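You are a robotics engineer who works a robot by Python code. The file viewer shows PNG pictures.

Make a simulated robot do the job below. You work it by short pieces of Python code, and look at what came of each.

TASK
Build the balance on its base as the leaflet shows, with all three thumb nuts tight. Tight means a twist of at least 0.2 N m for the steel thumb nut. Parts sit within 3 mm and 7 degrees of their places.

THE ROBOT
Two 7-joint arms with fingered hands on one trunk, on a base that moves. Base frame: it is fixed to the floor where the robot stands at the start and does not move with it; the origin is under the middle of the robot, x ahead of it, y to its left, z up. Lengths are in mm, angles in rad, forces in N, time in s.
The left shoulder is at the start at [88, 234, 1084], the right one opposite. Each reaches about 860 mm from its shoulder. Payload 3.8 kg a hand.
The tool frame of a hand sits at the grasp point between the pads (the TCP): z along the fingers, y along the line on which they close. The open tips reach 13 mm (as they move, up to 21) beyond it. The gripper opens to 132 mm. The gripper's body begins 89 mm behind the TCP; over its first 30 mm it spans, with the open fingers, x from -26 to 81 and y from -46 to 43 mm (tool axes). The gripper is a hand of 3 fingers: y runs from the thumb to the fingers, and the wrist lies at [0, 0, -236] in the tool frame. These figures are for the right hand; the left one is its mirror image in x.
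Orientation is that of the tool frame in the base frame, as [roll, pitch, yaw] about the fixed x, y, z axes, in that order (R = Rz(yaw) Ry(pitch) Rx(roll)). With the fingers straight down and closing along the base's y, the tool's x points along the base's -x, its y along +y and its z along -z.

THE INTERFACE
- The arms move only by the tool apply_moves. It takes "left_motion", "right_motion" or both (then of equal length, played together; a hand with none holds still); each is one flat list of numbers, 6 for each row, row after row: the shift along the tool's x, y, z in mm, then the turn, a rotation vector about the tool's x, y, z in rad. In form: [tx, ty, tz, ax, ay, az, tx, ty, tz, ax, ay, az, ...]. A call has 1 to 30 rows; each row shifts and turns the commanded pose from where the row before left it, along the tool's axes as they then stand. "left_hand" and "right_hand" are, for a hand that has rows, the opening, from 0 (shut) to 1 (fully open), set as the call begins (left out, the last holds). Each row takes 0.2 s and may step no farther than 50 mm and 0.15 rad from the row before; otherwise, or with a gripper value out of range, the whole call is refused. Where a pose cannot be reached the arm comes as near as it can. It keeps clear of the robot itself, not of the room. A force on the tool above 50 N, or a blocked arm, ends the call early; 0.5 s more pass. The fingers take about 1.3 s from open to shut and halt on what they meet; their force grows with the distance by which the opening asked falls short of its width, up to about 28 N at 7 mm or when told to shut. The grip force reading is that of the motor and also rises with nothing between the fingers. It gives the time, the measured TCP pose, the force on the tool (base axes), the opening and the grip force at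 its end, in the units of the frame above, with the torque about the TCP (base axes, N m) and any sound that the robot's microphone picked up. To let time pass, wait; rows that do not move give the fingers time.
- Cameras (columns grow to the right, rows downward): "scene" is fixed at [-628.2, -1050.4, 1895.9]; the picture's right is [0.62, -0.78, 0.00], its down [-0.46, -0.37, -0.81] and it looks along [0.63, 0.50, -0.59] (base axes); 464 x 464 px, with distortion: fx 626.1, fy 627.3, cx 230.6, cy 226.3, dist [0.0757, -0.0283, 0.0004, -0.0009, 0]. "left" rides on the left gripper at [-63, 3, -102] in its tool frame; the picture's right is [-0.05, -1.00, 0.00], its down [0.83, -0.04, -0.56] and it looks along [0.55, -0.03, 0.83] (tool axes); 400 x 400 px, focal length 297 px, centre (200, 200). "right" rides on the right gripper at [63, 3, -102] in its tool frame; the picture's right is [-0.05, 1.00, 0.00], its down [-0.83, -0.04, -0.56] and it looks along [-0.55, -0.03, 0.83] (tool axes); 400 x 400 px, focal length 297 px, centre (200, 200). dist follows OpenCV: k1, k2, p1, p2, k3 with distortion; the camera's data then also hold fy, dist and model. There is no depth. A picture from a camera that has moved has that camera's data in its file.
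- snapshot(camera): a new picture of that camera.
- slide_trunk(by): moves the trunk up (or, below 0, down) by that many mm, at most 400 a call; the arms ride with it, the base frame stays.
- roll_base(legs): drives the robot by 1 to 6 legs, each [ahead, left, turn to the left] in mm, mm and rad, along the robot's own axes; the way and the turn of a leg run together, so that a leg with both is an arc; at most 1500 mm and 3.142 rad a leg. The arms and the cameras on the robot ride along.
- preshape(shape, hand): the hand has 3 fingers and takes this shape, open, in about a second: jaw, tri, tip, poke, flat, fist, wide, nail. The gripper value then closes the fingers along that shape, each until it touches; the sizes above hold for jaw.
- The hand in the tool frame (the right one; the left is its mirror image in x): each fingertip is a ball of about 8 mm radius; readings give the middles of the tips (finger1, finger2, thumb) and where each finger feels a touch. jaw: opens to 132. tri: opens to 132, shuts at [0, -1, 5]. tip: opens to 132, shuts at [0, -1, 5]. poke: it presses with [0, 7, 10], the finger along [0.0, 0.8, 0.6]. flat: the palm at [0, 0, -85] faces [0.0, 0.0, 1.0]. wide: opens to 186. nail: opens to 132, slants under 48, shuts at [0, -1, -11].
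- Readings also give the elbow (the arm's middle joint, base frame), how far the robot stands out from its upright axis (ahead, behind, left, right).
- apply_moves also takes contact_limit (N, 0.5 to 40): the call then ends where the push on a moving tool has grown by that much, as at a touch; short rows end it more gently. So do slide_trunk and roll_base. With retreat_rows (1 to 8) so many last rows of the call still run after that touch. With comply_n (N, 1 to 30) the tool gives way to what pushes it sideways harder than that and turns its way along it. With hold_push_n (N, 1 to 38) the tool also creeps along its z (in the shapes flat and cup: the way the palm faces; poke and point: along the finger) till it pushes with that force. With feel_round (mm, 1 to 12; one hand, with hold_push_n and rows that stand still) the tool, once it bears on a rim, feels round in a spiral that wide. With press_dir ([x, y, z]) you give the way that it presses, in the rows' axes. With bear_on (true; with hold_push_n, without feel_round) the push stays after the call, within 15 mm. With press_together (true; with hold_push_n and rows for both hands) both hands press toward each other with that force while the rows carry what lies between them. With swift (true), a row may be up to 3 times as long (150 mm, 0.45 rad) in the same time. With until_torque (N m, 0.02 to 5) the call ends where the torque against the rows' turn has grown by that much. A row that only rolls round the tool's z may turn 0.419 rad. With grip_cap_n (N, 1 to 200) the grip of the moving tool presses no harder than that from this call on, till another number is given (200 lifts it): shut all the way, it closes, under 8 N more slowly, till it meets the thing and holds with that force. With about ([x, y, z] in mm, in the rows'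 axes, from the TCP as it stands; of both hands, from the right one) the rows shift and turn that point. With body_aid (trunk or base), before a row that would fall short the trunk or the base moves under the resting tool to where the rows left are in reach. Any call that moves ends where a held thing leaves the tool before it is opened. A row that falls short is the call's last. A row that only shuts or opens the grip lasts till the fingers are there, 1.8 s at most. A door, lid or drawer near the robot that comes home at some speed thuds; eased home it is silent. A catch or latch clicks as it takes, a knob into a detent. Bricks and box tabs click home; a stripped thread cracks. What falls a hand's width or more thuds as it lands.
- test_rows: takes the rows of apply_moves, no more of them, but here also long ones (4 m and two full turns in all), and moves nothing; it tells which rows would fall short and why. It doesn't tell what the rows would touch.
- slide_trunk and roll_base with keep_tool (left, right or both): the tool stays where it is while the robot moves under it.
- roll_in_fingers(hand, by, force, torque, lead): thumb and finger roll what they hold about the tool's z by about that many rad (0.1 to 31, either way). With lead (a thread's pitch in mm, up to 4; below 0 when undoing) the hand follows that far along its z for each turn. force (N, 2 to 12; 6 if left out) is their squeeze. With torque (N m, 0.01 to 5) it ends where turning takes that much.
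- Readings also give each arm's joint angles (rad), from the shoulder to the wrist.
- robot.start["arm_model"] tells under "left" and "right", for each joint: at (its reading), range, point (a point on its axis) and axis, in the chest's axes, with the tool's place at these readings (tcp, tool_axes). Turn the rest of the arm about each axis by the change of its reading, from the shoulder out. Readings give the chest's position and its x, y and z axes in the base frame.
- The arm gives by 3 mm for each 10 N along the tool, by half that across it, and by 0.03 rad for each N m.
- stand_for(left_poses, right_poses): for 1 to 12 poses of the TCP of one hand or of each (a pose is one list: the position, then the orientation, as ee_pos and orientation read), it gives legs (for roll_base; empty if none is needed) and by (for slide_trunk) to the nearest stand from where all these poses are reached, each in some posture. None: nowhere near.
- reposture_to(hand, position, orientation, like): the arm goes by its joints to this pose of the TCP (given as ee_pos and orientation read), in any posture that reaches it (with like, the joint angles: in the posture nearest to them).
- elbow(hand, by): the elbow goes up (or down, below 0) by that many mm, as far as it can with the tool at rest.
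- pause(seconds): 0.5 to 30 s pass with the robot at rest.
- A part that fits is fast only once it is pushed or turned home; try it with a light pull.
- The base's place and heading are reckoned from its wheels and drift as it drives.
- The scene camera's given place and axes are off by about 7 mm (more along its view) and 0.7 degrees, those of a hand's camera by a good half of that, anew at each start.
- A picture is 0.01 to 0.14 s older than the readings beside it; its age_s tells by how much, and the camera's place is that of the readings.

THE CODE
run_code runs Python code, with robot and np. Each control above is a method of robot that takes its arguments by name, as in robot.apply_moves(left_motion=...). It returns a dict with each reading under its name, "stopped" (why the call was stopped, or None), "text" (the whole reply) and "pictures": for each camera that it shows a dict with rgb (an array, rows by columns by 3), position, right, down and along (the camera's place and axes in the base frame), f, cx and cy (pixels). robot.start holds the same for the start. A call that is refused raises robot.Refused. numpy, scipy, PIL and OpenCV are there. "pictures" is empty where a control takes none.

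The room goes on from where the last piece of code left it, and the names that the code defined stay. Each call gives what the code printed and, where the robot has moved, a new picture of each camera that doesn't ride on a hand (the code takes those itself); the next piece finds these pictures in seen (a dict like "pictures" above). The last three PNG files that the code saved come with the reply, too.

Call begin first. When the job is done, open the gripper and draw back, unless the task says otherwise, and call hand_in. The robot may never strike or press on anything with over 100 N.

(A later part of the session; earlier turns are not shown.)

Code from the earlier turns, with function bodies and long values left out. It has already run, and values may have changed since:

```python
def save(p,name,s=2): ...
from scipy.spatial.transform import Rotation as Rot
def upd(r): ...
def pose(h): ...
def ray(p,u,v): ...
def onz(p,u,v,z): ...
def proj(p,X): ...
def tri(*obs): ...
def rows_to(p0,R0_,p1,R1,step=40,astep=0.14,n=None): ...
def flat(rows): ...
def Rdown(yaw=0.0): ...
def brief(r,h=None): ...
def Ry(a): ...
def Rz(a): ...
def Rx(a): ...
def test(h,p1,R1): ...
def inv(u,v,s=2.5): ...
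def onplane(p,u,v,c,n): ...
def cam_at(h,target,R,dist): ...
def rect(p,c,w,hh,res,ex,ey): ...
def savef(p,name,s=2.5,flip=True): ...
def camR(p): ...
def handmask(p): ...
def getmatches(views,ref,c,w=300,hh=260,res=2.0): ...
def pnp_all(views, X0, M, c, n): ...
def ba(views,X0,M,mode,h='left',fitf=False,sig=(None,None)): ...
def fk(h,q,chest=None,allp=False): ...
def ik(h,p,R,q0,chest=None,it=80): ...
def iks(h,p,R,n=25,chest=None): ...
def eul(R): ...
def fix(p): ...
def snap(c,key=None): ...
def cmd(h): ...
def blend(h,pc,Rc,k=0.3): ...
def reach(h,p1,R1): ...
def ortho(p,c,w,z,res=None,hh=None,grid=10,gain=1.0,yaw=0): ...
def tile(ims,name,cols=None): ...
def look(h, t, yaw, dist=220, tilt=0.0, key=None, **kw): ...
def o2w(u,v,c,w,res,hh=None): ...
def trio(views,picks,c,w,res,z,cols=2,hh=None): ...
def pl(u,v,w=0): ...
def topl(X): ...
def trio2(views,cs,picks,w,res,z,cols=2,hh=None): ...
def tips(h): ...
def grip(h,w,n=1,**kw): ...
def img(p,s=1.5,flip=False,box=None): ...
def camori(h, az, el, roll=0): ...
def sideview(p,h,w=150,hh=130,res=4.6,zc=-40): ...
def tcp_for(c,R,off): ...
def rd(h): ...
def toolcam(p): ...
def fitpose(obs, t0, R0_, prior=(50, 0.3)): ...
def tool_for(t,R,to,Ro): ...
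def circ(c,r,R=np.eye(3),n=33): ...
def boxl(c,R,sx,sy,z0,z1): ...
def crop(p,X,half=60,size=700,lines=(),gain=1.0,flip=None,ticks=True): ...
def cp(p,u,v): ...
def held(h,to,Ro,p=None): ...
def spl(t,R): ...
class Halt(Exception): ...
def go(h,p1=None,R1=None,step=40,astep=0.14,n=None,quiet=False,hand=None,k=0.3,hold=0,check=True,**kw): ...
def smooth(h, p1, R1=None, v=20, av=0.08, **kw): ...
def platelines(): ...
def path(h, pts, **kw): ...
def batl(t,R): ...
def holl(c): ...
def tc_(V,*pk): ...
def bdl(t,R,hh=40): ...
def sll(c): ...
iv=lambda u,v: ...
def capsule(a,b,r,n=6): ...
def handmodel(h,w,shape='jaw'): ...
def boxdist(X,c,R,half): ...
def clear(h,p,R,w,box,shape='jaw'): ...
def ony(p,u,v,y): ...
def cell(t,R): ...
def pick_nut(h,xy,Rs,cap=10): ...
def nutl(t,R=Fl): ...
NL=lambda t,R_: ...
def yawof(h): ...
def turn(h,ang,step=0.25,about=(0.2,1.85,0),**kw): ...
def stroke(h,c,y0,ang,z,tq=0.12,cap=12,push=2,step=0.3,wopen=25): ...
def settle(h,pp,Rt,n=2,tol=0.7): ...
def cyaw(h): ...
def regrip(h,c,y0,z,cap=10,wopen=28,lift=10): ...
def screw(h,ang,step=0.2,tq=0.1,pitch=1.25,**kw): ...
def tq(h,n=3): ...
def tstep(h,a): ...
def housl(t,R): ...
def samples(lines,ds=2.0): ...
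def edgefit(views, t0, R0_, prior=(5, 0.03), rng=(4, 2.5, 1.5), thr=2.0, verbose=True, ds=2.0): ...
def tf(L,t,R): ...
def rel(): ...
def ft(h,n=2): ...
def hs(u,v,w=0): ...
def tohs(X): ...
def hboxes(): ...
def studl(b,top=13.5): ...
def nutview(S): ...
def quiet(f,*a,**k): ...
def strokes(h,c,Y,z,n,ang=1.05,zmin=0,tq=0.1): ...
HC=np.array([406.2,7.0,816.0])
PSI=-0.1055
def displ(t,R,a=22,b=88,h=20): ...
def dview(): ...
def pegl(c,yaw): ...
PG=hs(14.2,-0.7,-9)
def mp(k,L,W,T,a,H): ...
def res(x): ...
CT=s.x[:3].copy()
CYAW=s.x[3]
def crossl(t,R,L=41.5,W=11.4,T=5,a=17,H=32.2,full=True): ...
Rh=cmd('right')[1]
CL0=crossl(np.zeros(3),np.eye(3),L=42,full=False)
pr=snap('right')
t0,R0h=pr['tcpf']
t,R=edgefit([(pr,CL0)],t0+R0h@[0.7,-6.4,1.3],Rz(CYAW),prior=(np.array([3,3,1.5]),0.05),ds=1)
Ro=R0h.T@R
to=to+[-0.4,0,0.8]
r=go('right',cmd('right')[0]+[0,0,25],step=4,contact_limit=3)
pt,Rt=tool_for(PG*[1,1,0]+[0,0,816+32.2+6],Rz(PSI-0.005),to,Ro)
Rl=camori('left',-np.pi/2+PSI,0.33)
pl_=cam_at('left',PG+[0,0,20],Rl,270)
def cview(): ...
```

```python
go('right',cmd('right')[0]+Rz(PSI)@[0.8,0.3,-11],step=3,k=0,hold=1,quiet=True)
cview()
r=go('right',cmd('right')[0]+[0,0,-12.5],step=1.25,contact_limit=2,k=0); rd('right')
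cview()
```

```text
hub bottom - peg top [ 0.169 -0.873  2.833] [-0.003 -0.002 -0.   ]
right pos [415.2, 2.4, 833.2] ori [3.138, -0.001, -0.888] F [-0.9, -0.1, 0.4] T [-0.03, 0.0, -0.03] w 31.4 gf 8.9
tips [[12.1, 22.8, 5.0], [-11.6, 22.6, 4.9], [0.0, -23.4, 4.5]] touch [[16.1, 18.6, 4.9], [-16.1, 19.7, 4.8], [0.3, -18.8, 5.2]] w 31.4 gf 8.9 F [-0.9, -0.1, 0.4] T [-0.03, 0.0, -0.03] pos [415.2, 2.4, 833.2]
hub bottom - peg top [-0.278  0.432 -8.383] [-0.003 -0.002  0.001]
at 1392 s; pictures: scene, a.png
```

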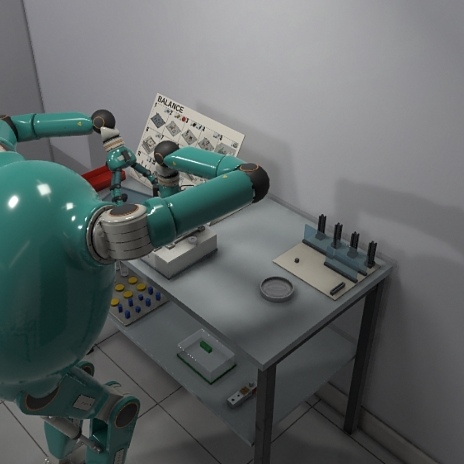

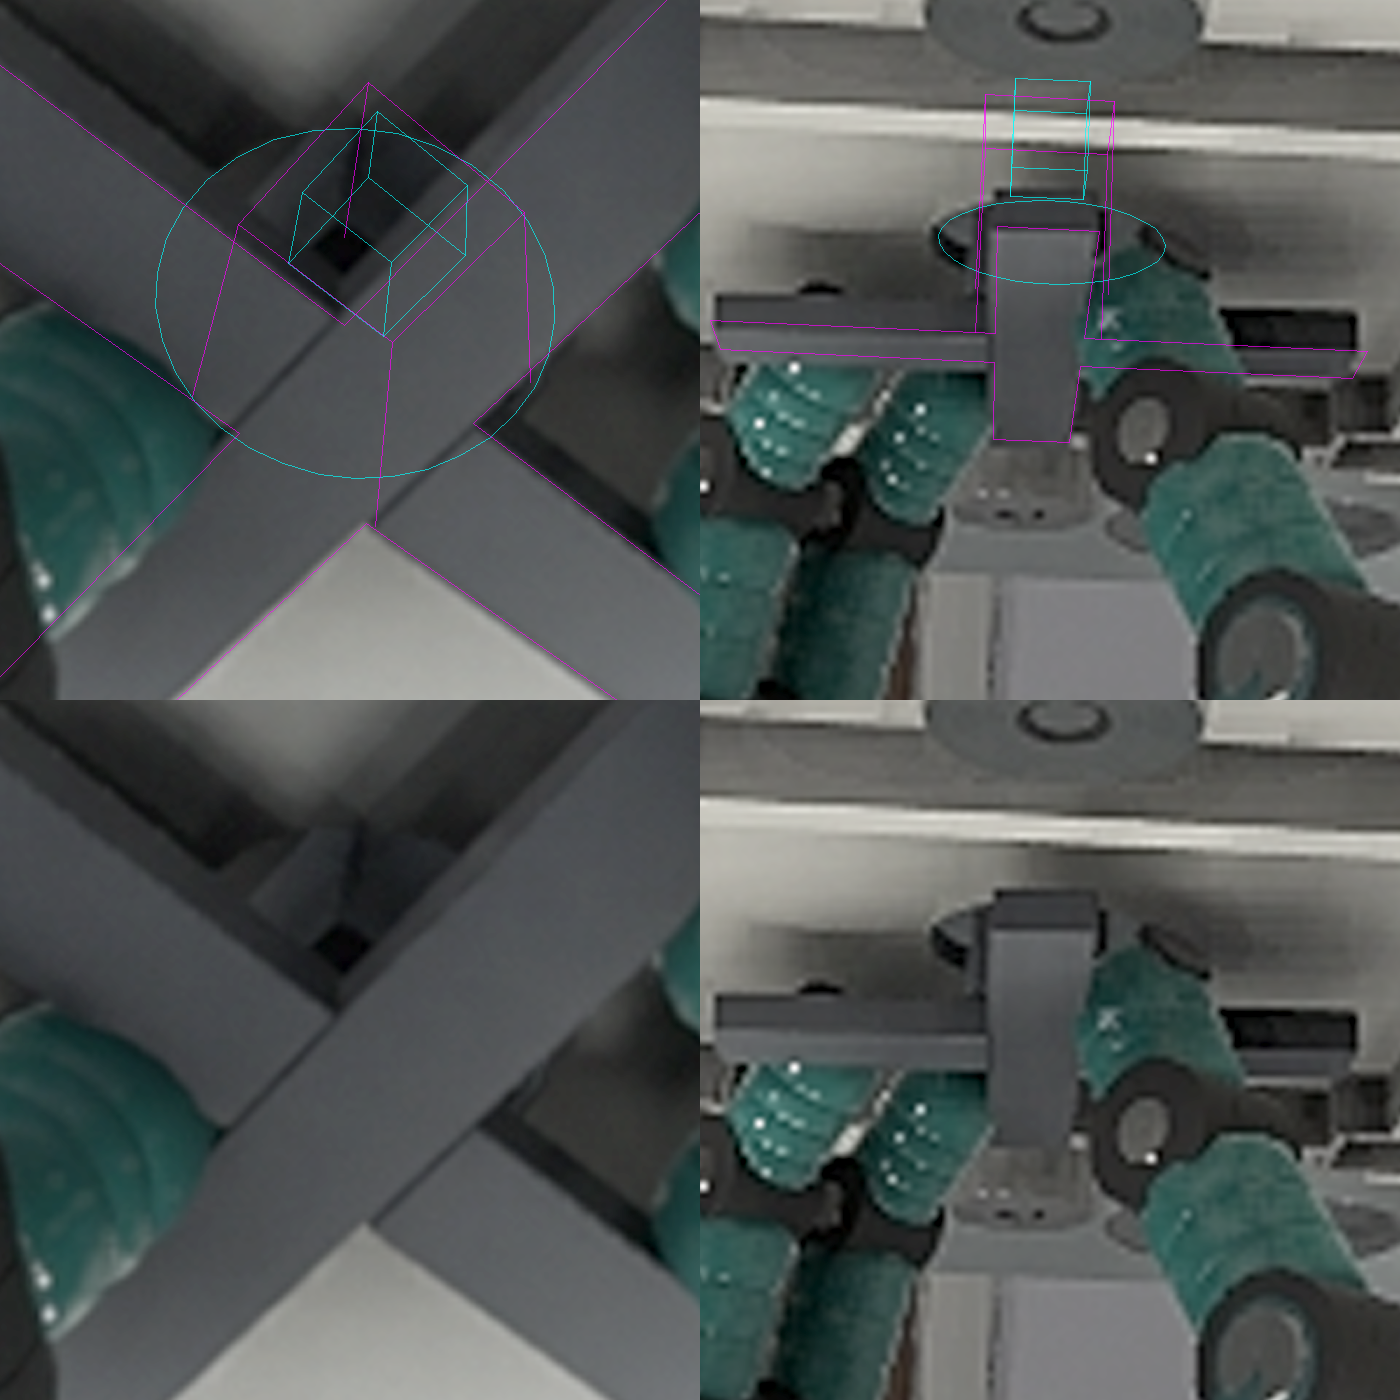

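```python
r=go('right',cmd('right')[0]+[0,0,-2.2],step=0.75,contact_limit=2,k=0); rd('right')
grip('right',42,n=2); rd('right')
go('right',cmd('right')[0]+[0,0,20],step=4,quiet=True)
smooth('right',cmd('right')[0]+[0,0,30])
pL=snap('left'); pr=snap('right')
t,R=edgefit([(pr,CL0),(pL,CL0)],PG*[1,1,0]+[0,0,827],Rz(PSI),prior=(np.array([3,3,4]),0.05),ds=1,rng=(5,2.5,1.5))
print(tohs(t))
tile([crop(pr,hs(15,0,5),110,lines=[crossl(t,R,L=42,full=False),[circ(hs(15,0,0),15)]],gain=1.4),crop(pL,hs(15,0,10),60,lines=[crossl(t,R,L=42,full=False),housl(HC,Rz(PSI))],gain=1.3)],'a.png',2)
```

```text
right pos [416.1, 0.7, 831.1] ori [3.138, -0.001, -0.89] F [-0.8, -0.1, 0.2] T [0.01, 0.03, 0.01] w 31.4 gf 8.9
tips [[12.1, 22.8, 5.0], [-11.6, 22.6, 4.9], [0.0, -23.4, 4.5]] touch [[16.1, 19.5, 4.9], [-16.0, 18.2, 4.6], [-0.1, -18.7, 5.2]] w 31.4 gf 8.9 F [-0.8, -0.1, 0.2] T [0.01, 0.03, 0.01] pos [416.1, 0.7, 831.1]
tips [[11.7, 29.2, 4.8], [-11.8, 29.5, 5.3], [0.4, -29.6, 4.9]] touch None w 41.2 gf 0.0 F [0.4, 0.4, -0.1] T [0.0, 0.01, 0.0] pos [416.3, 0.6, 831.0]
right pos [417.1, 2.2, 880.7] ori [3.138, -0.003, -0.89] F [-0.8, 0.1, 0.6] T [0.03, 0.01, -0.06] w 41.8 gf 0.0
edgefit [419.91    4.256 826.994] [ 0.001 -0.005  0.018] n 584 med 0.33
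[13.923 -1.285 10.994]
at 1396 s; pictures: scene, a.png
```

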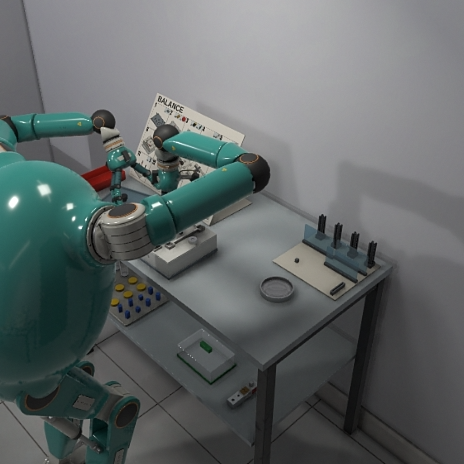

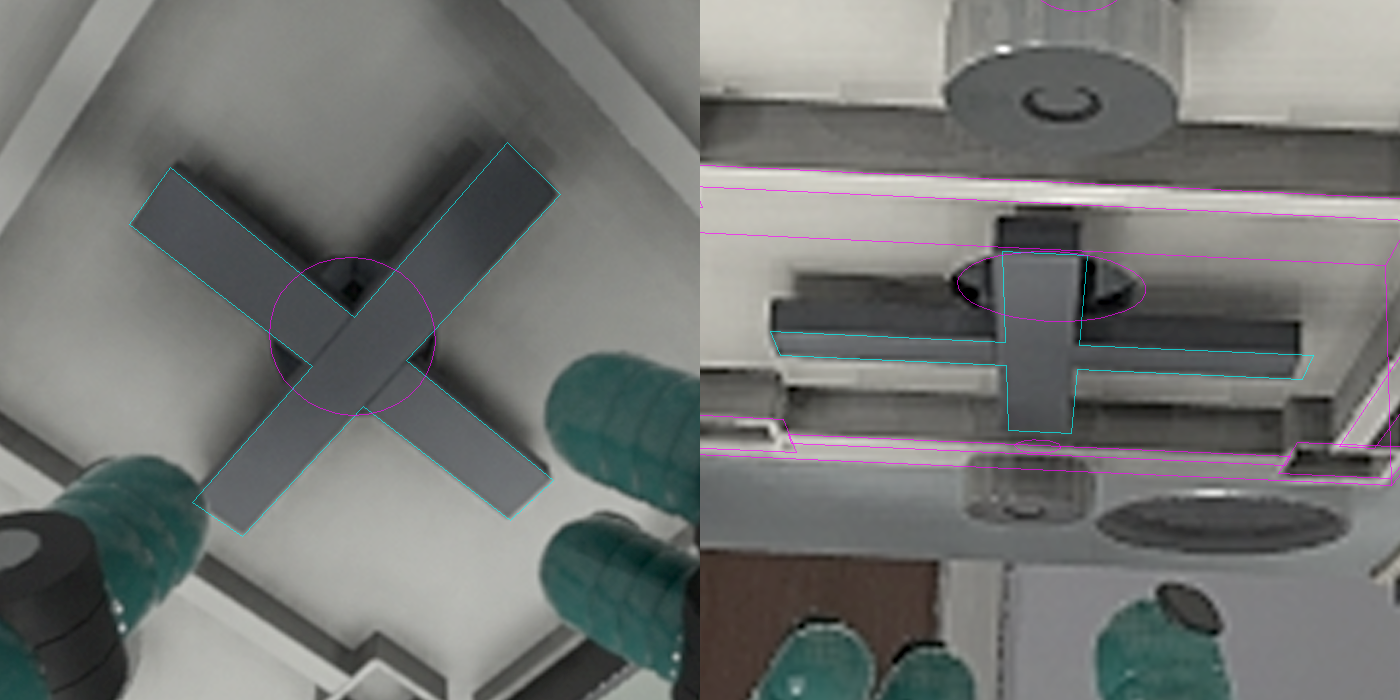

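```python
CX_=t.copy()
smooth('right',[440,-200,900],Rdown(2.3),v=30,right_hand=1.0)
PN=np.array([457.3,-346.5,766.5]); PV=[]
PV.append(look('right',PN,2.3,dist=210,tilt=0.1))
R=camori('right',1.2,0.45); pp=cam_at('right',PN,R,230); print(pp,reach('right',pp,R))
smooth('right',pp,R,av=0.1); PV.append(snap('right'))
def panl(t,R=np.eye(3),ro=47,ri=44.5,H=16.5,d=10): return [circ(t,ro,R,65),circ(t,ri,R,65),circ(t+R@[0,0,-H],ro,R,65),circ(t+R@[0,0,-d],ri,R,65)]
tile([crop(v,PN,90,gain=1.3,lines=[panl(PN)]) for v in PV]+[crop(v,PN,90,gain=1.3) for v in PV],'a.png',2)
```

```text
right pos [440.9, -200.0, 899.4] ori [-3.142, 0.005, -0.847] F [1.1, 1.0, 0.4] T [0.0, 0.01, -0.02] w 131.4 gf 0.1
[ 417.231 -439.245  810.582] (True, 'every row is in reach')
right pos [417.4, -439.0, 811.2] ori [-3.141, 0.528, -1.942] F [-0.7, 0.8, -0.7] T [-0.02, 0.0, -0.01] w 131.4 gf 0.2
at 1405 s; pictures: scene, a.png
```

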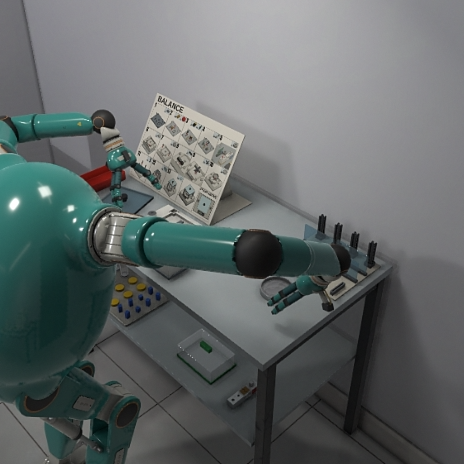

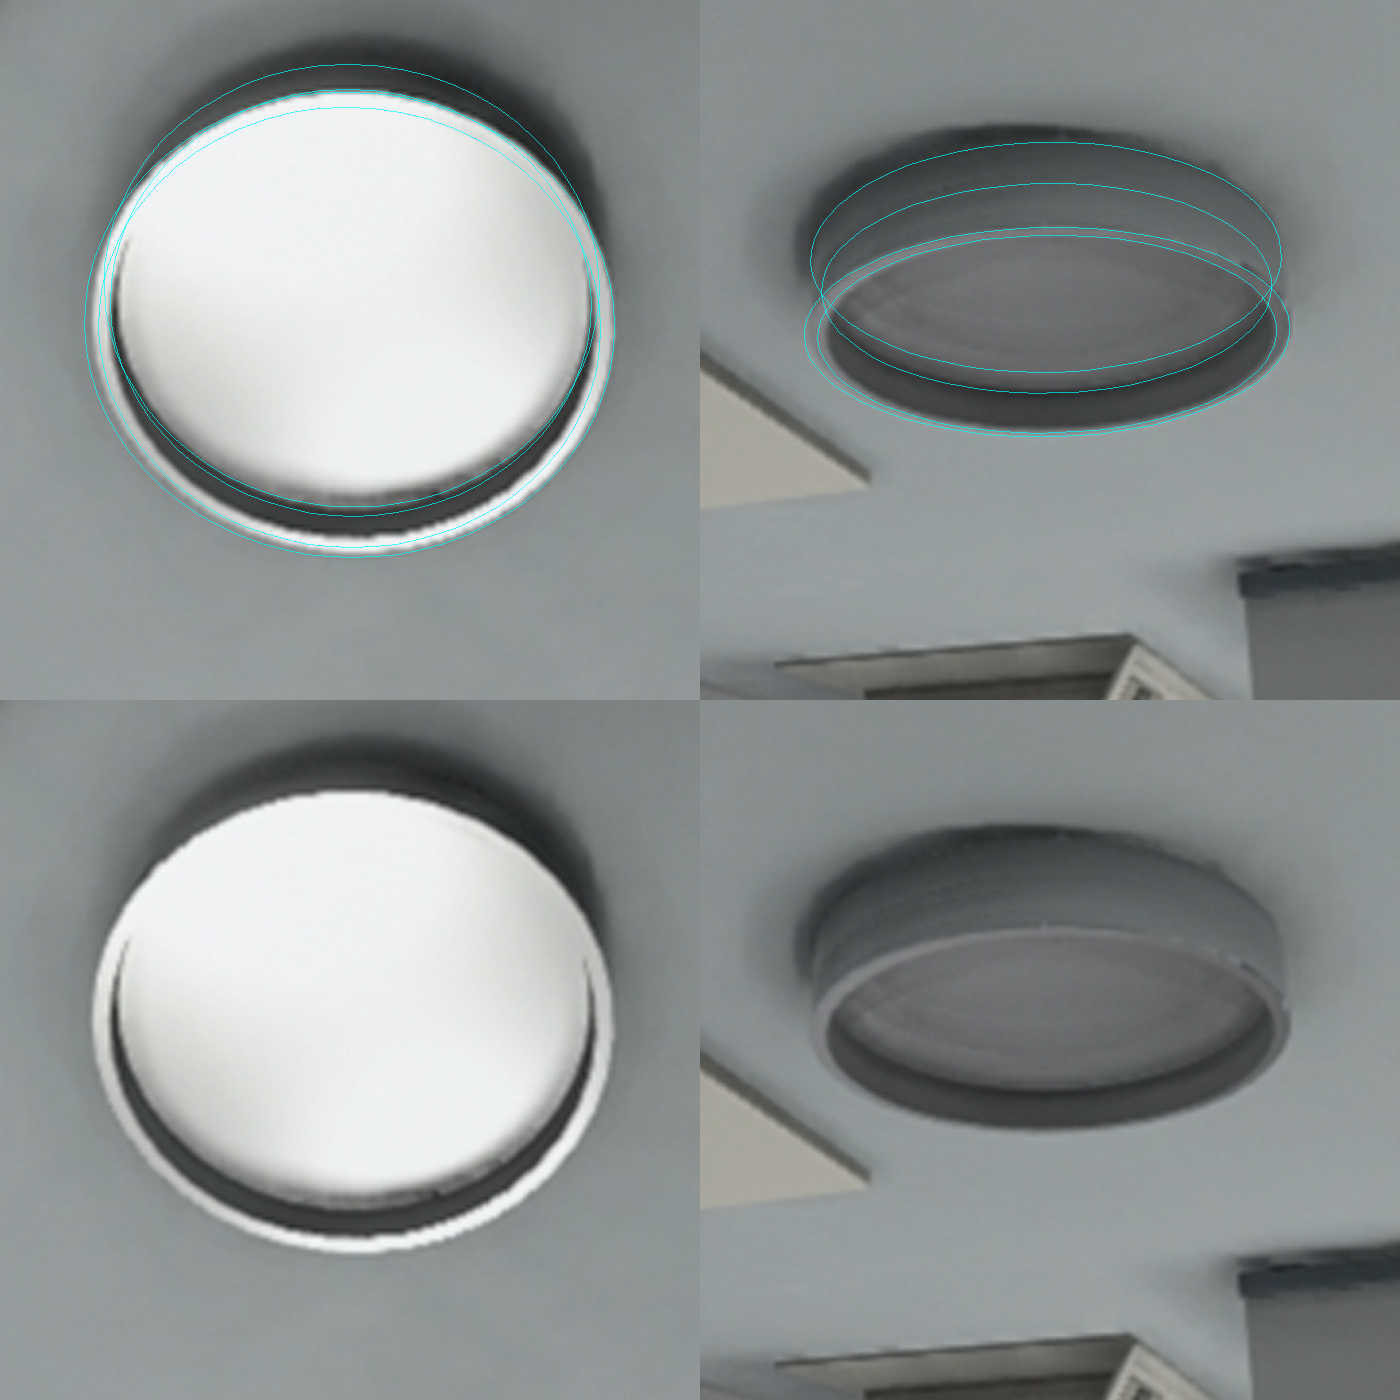

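```python
PNL=panl(np.zeros(3),ro=46.4,ri=43)[:2]
t,R=edgefit([(v,PNL) for v in PV],PN,np.eye(3),prior=(3,0.001),ds=2)
PN=t.copy(); PN[2]=766.7
Rp=Rdown(PSI+3*np.pi/4)
smooth('right',[440,-400,850],Rdown(1.6),av=0.1)
pp=tcp_for(PN,Rp,[0,0.2,0.3])
smooth('right',pp+[0,0,35],Rp,av=0.1,right_hand=110/132)
settle('right',pp+[0,0,17],Rp)
pr=snap('right'); t,R=edgefit([(pr,PNL)],PN,np.eye(3),prior=(np.array([3,3,0.7]),0.001),ds=2)
e=pr['tcpf'][1].T@(t-pr['tcpf'][0]); print(e)
assert np.abs(e[:2]).max()<2.5
r=go('right',cmd('right')[0]+cmd('right')[1]@[e[0]*0.7,(e[1]-0.2)*0.7,17],step=3,contact_limit=2.5,k=0)
grip('right',0,n=4,grip_cap_n=5); rd('right')
grip('right',0,n=3,grip_cap_n=12); rd('right')
go('right',cmd('right')[0]+[0,0,15],step=3,hold=2); rd('right')
pr=snap('right'); t0,R0h=pr['tcpf']
t,R=edgefit([(pr,PNL)],t0+R0h@[0,0.2,0],np.eye(3),prior=(np.array([3,3,1.5]),np.array([0.03,0.03,0.001])),ds=2)
to=R0h.T@(t-t0); Ro=R0h.T@R; print(to)
crop(pr,[200,200],200,size=1000,lines=[panl(t,R,ro=46.4,ri=43)],gain=1.2).save('a.png')
```

```text
edgefit [ 457.029 -347.055  765.979] [-0. -0. -0.] n 428 med 0.33
right pos [440.8, -399.4, 850.5] ori [3.141, 0.001, -1.542] F [-0.1, 0.6, -0.4] T [-0.02, 0.01, 0.02] w 131.4 gf 0.0
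right pos [457.6, -346.6, 802.0] ori [-3.139, 0.001, -0.892] F [-0.5, -0.1, -0.5] T [0.03, 0.0, 0.02] w 109.2 gf 0.0
settled [ 1.116 -0.771  1.1  ]
edgefit [ 456.627 -347.703  767.951] [ 0.  0. -0.] n 239 med 0.29
[ 0.234  0.524 16.551]
right pos [456.5, -347.3, 768.3] ori [-3.139, 0.001, -0.894] F [-0.2, 0.1, -0.7] T [-0.04, 0.02, -0.02] w 109.2 gf 0.1
tips [[12.1, 48.0, 4.4], [-12.0, 49.4, 5.1], [-0.4, -54.2, 4.2]] touch [[10.4, 42.4, 4.8], [-10.6, 43.5, 5.6], [-2.0, -46.9, 2.7]] w 82.3 gf 4.7 F [1.1, -0.8, -0.1] T [0.01, 0.01, -0.01] pos [456.3, -347.4, 768.2]
tips [[12.1, 48.0, 4.4], [-12.1, 48.0, 4.4], [0.8, -53.3, 4.1]] touch [[10.6, 42.6, 4.6], [-10.8, 42.6, 5.3], [0.0, -46.7, 2.2]] w 81.3 gf 11.7 F [0.1, 0.9, 0.0] T [-0.04, -0.01, 0.0] pos [456.3, -347.4, 768.3]
right pos [457.1, -348.4, 783.2] ori [-3.139, 0.001, -0.894] F [0.4, -0.4, -1.0] T [0.04, -0.02, 0.01] w 80.9 gf 11.9
tips [[12.1, 48.0, 4.4], [-12.1, 48.0, 4.4], [0.8, -53.3, 4.1]] touch [[10.6, 41.9, 5.8], [-11.4, 43.6, 4.6], [-0.6, -47.2, 2.9]] w 80.9 gf 11.9 F [0.4, -0.4, -1.0] T [0.04, -0.02, 0.01] pos [457.1, -348.4, 783.2]
edgefit [ 458.575 -346.777  782.815] [ 0.006 -0.    -0.   ] n 221 med 0.29
[ 0.215 -1.51  -0.139]
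at 1418 s; pictures: scene, a.png
```

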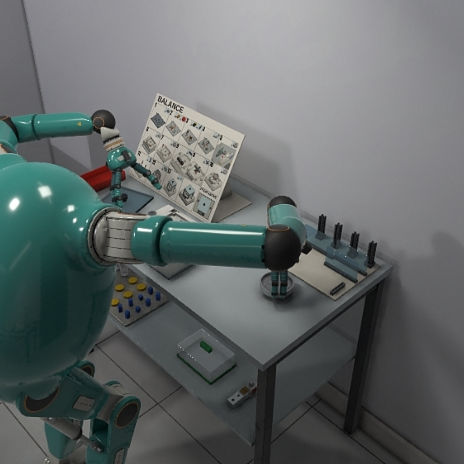

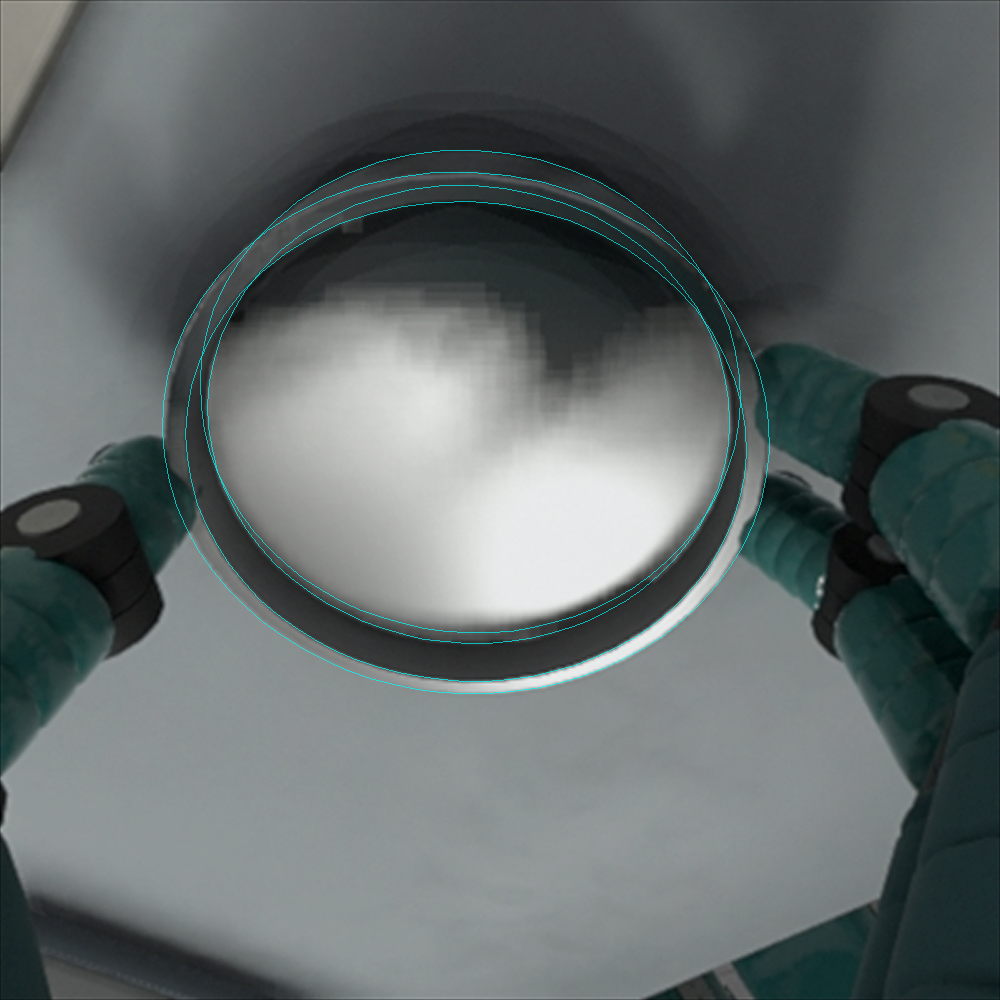

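```python
to=np.array([-0.1,-1.5,0.5]); Ro=pose('right')[1].T@np.eye(3)
smooth('right',[455,-340,880],v=12)
CC=hs(14.1,-0.9,11)
pt,Rt=tool_for(CC+[0,0,12+40],np.eye(3),to,Ro)
smooth('right',pt,Rt,v=15)
def pview():
    pL=snap('left'); pr=snap('right'); t,R=held('right',to,Ro,pr); print('pan top - cross top',Rz(-PSI)@(t-CC))
    L=[crossl(CC,Rz(PSI+0.018),L=41.6,full=False)+housl(HC,Rz(PSI))[-8:],panl(t,R,ro=46.4,ri=43)[:3]]
    tile([crop(pr,[195,170],170,lines=L,gain=1.2),crop(pL,CC+[0,0,10],70,lines=L,gain=1.3),crop(pr,[195,170],170,gain=1.2),crop(pL,CC+[0,0,10],70,gain=1.3)],'a.png',2)
    return pr,pL
pr,pL=pview()
```

```text
right pos [454.8, -338.5, 880.2] ori [-3.139, 0.001, -0.894] F [-1.7, -0.4, -1.8] T [-0.02, 0.01, -0.01] w 80.9 gf 12.8
right pos [418.8, 1.7, 879.9] ori [-3.139, 0.001, -0.894] F [-1.8, 0.6, -0.5] T [-0.03, 0.01, 0.01] w 80.9 gf 12.0
pan top - cross top [-0.533 -1.013 51.253]
at 1427 s; pictures: scene, a.png
```

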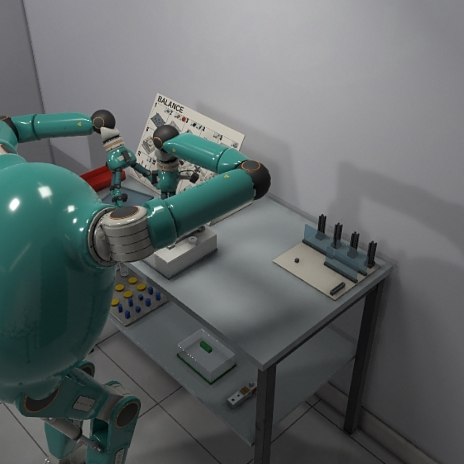

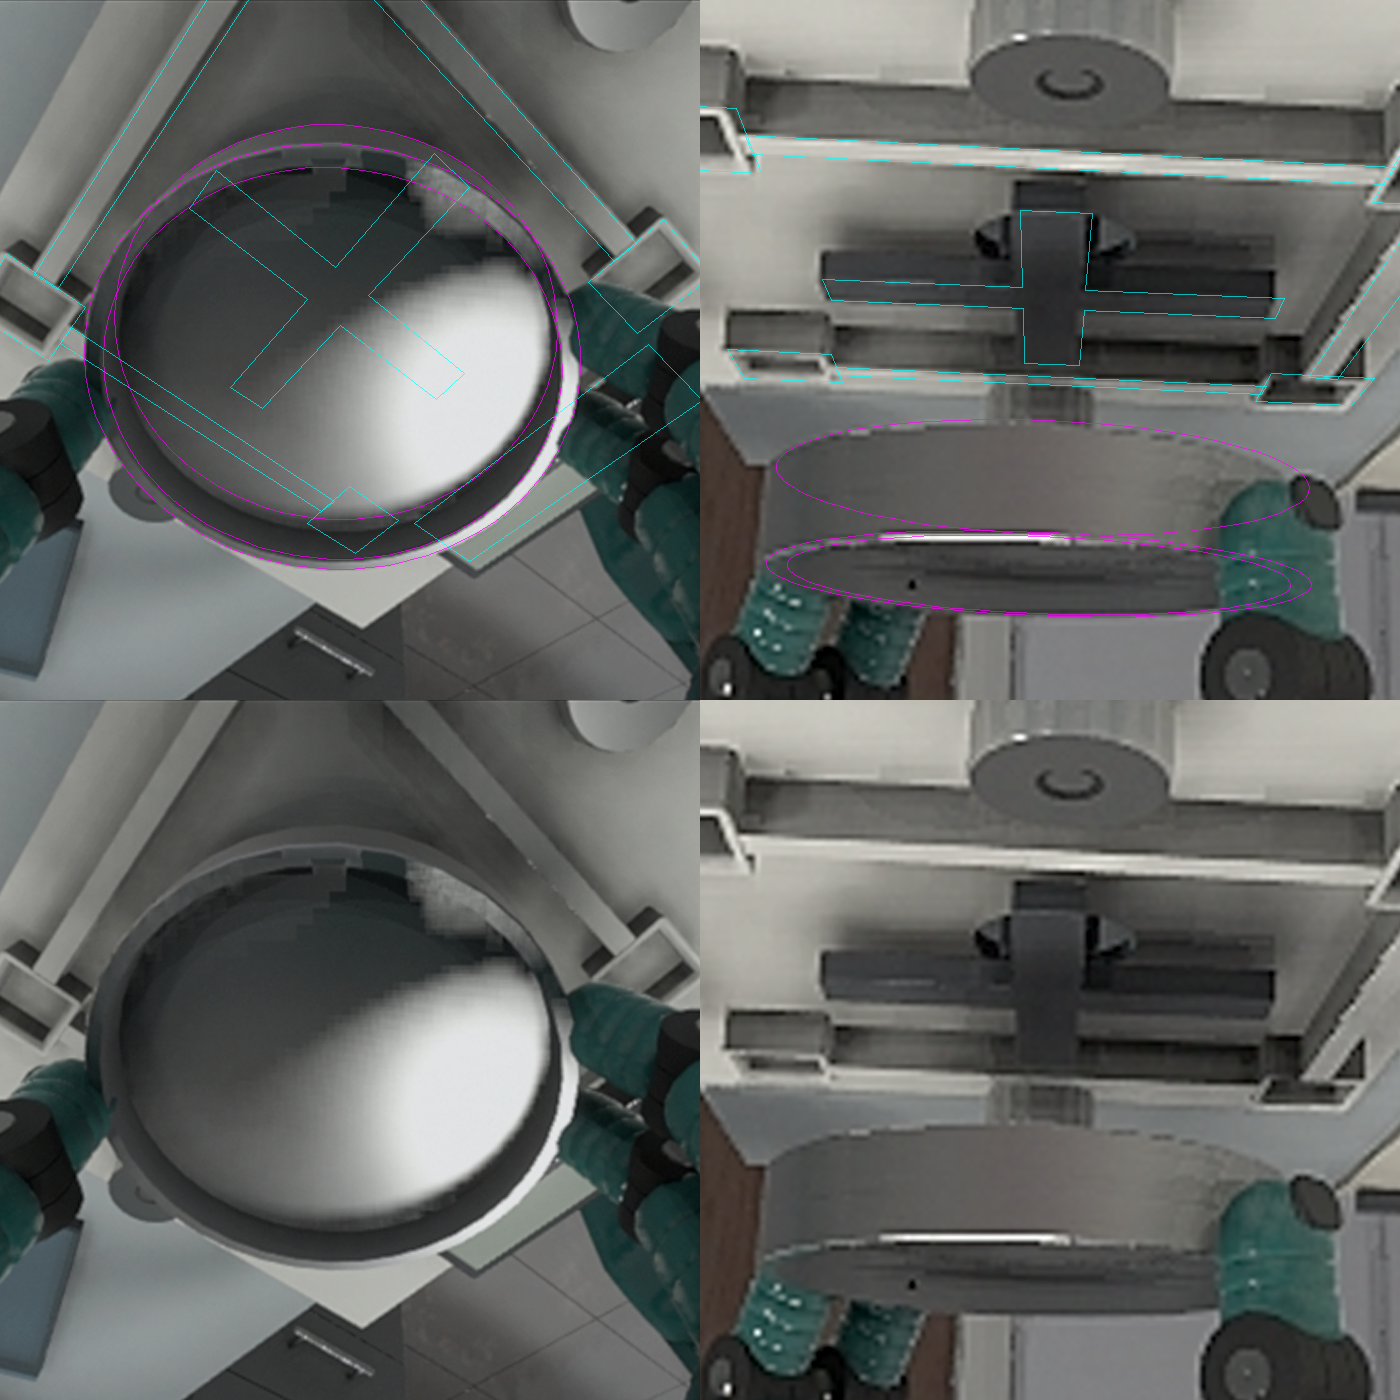

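```python
smooth('right',cmd('right')[0]+Rz(PSI)@[0.3,0.7,-31],v=8)
pr,pL=pview()
H0=housl(np.zeros(3),np.eye(3))
HV_=[H0[-8],H0[-6],H0[-4],H0[-2]]
def relpan(pr):
    t,R=held('right',to,Ro,pr)
    th,Rh_=edgefit([(pr,HV_)],HC,Rz(PSI),prior=(np.array([2,2,0.5]),np.array([0.002,0.002,0.004])),ds=1)
    print('pan centre in housing',Rh_.T@(t-th))
    return th,Rh_
th,Rh_=relpan(pr)
crop(pr,[195,170],190,size=1000,lines=[tf(HV_,th,Rh_),panl(*held('right',to,Ro,pr),ro=46.4,ri=43)[:2]],gain=1.2).save('b.png')
```

```text
right pos [418.6, 4.5, 848.7] ori [-3.139, 0.001, -0.894] F [-0.1, -0.2, -0.3] T [0.02, 0.0, 0.01] w 80.9 gf 12.2
pan top - cross top [-0.718  1.017 21.067]
edgefit [406.373   7.156 816.372] [ 0.  0. -0.] n 293 med 0.45
pan centre in housing [13.221 -0.054 31.697]
at 1429 s; pictures: scene, a.png, b.png
```

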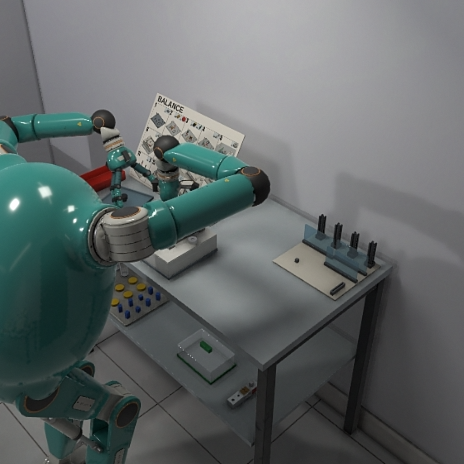

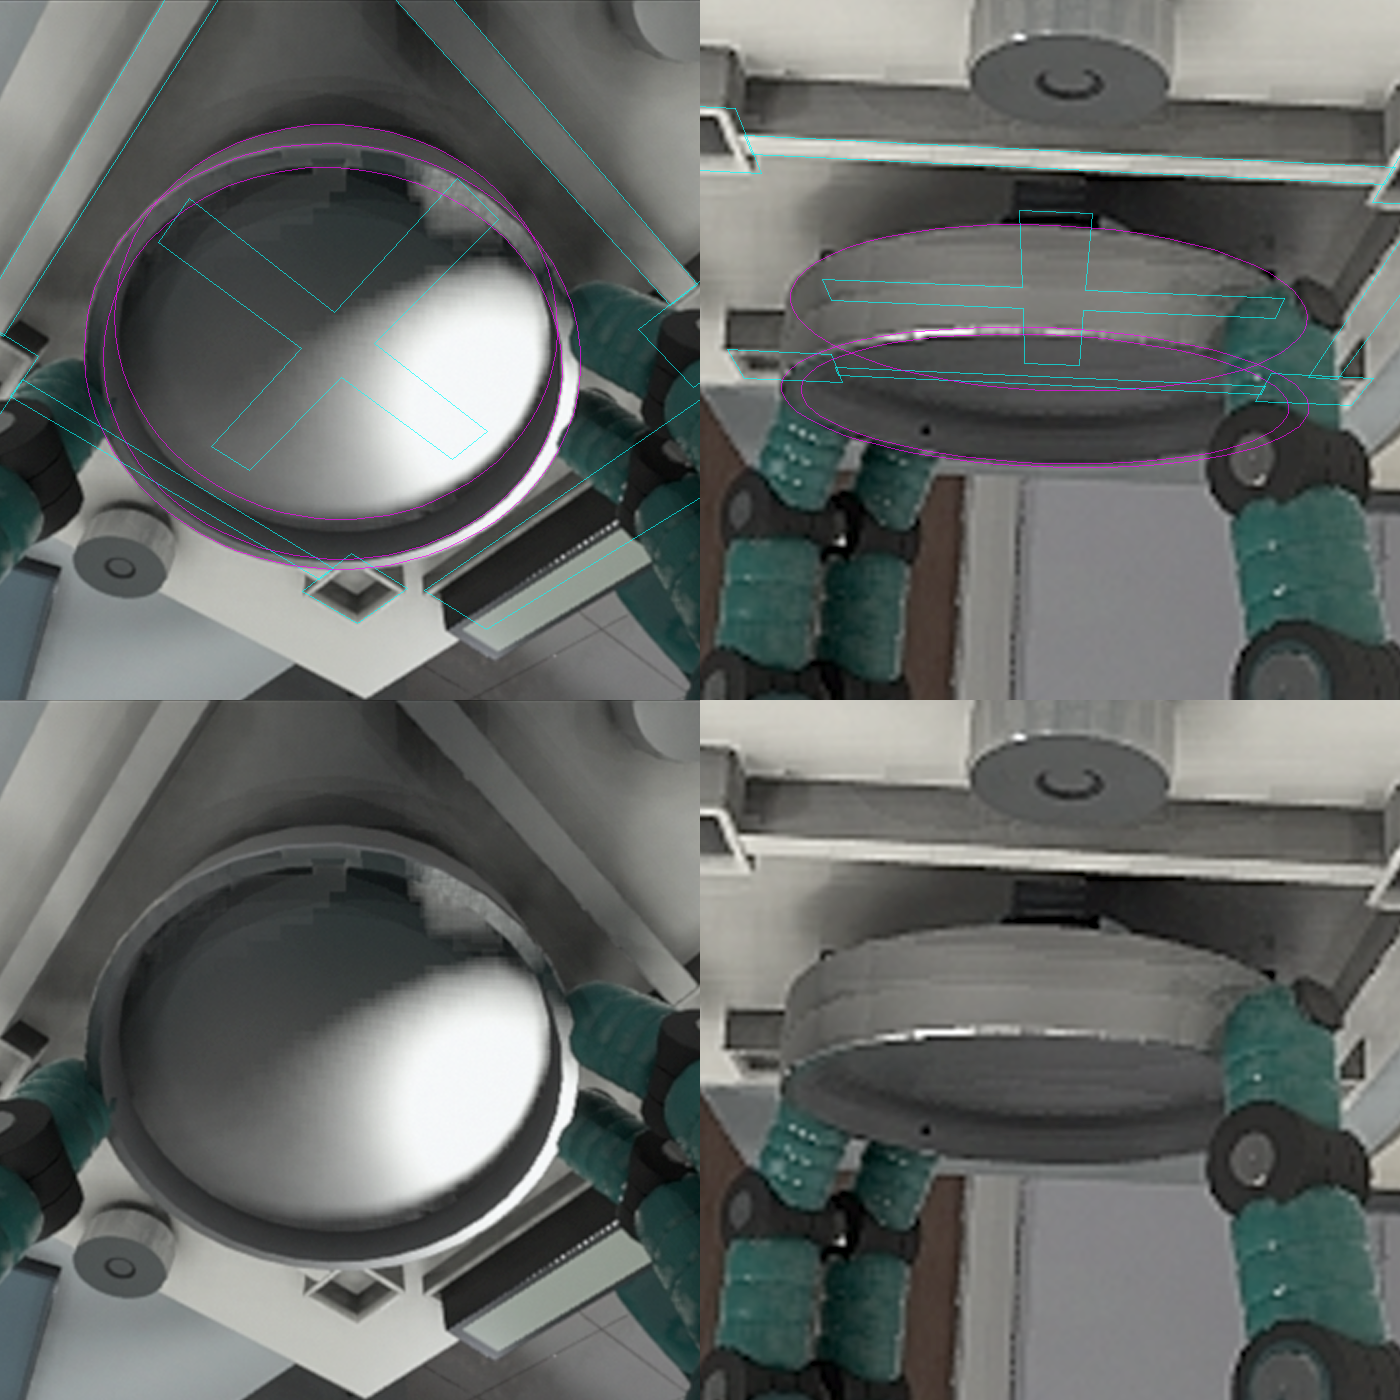

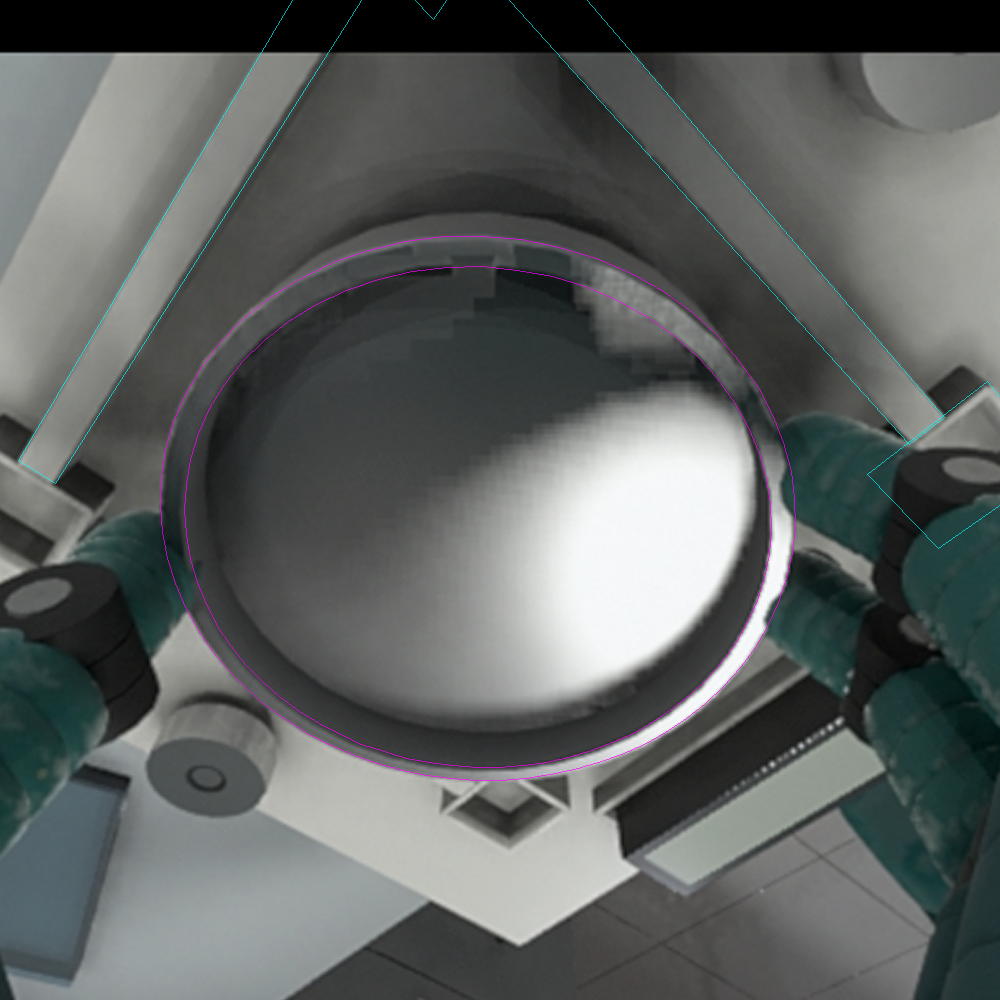

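```python
go('right',cmd('right')[0]+Rz(PSI)@[0.5,-0.7,0],k=0,quiet=True,hold=1)
r=go('right',cmd('right')[0]+[0,0,-11],step=1,contact_limit=2,k=0); rd('right')
pr,pL=pview(); th,Rh_=relpan(pr)
```

```text
right pos [418.7, 2.1, 839.7] ori [-3.139, 0.001, -0.894] F [0.0, -0.1, 0.5] T [0.02, 0.0, -0.01] w 80.9 gf 11.8
STOPPED: stopped in row 11 (right hand): the force on the tool changed by as much as was asked; the commanded pose now lies on the row's line, as far along as the tool got
tips [[12.1, 48.0, 4.4], [-12.1, 48.0, 4.4], [0.8, -53.3, 4.1]] touch [[10.8, 42.2, 6.0], [-10.9, 41.1, 5.0], [-1.8, -46.9, 2.6]] w 80.9 gf 11.8 F [0.0, -0.1, 0.5] T [0.02, 0.0, -0.01] pos [418.7, 2.1, 839.7]
  > stopped in row 11 (right hand): the force on the tool changed by as much as was asked; the commanded pose now lies on the row's line, as far along as the tool got
pan top - cross top [ 0.621 -1.481 11.259]
edgefit [407.272   6.124 815.971] [-0.001  0.001 -0.003] n 262 med 0.45
pan centre in housing [13.55  -1.6   22.297]
at 1432 s; pictures: scene, a.png
```

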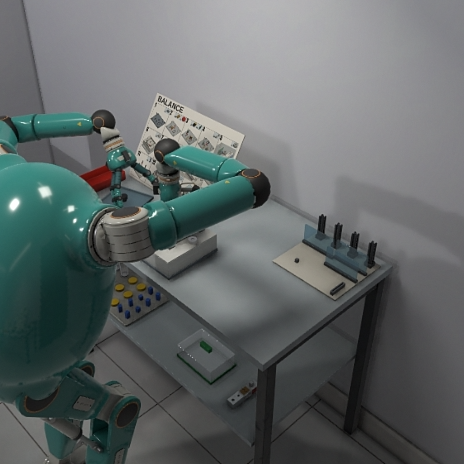

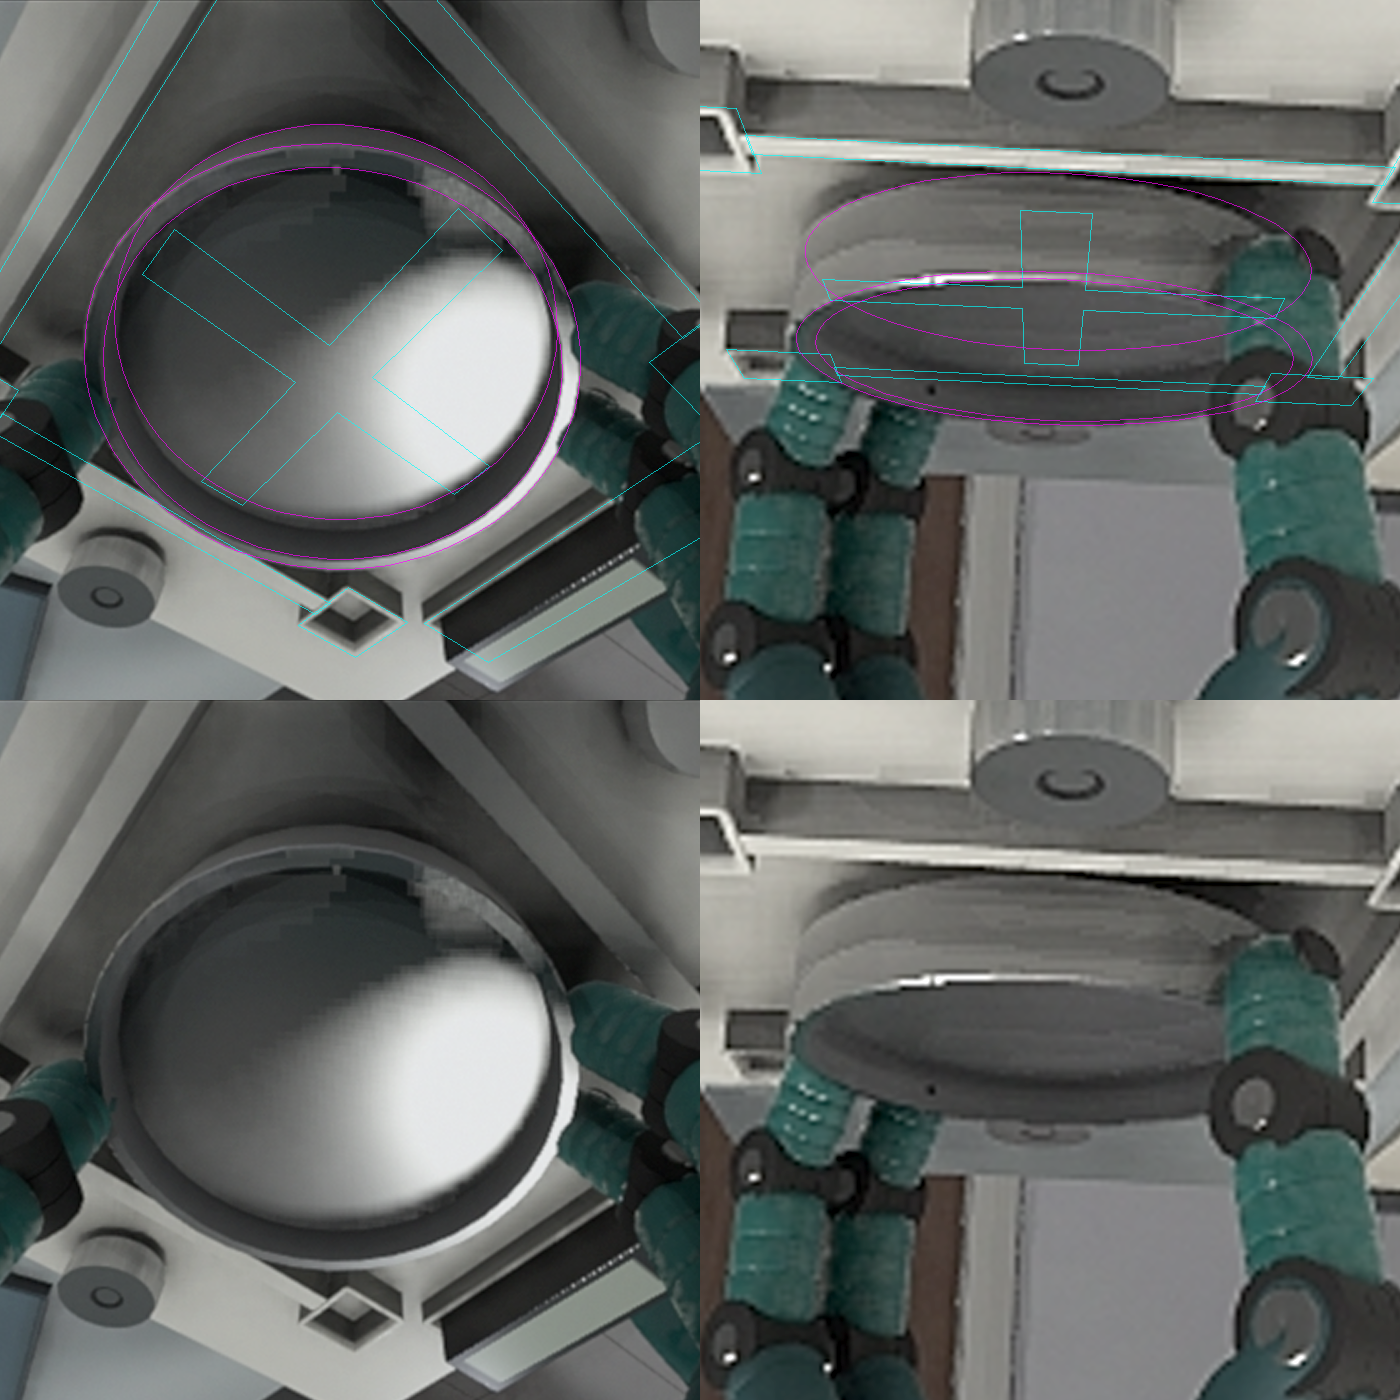

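```python
grip('right',99,n=2); rd('right')
go('right',cmd('right')[0]+[0,0,20],step=4,quiet=True)
smooth('right',cmd('right')[0]+[0,0,45])
pL=snap('left'); pr=snap('right')
t,R=edgefit([(pr,PNL),(pL,PNL)],CC+[0,0,12],np.eye(3),prior=(np.array([3,3,3]),np.array([0.05,0.05,0.001])),ds=1.5)
print(tohs(t))
tile([crop(pr,hs(15,0,15),150,lines=[panl(t,R,ro=46.4,ri=43)[:2],housl(HC,Rz(PSI))[-8:]],gain=1.2),crop(pL,hs(15,0,15),70,lines=[panl(t,R,ro=46.4,ri=43)[:3]],gain=1.3)],'a.png',2)
```

```text
tips [[13.2, 55.1, 5.1], [-12.2, 56.8, 4.8], [0.0, -58.9, 4.3]] touch [[16.5, 59.0, 14.5], None, None] w 97.5 gf 0.0 F [2.0, 3.5, 0.5] T [0.06, 0.02, -0.09] pos [419.6, 4.0, 839.3]
right pos [417.9, 3.3, 904.4] ori [-3.139, 0.0, -0.894] F [-0.7, -0.2, 0.5] T [0.0, -0.03, 0.03] w 100.2 gf 0.0
edgefit [419.804   3.749 838.808] [-0.002 -0.001 -0.   ] n 566 med 0.32
[13.871 -1.801 22.808]
at 1437 s; pictures: scene, a.png
```

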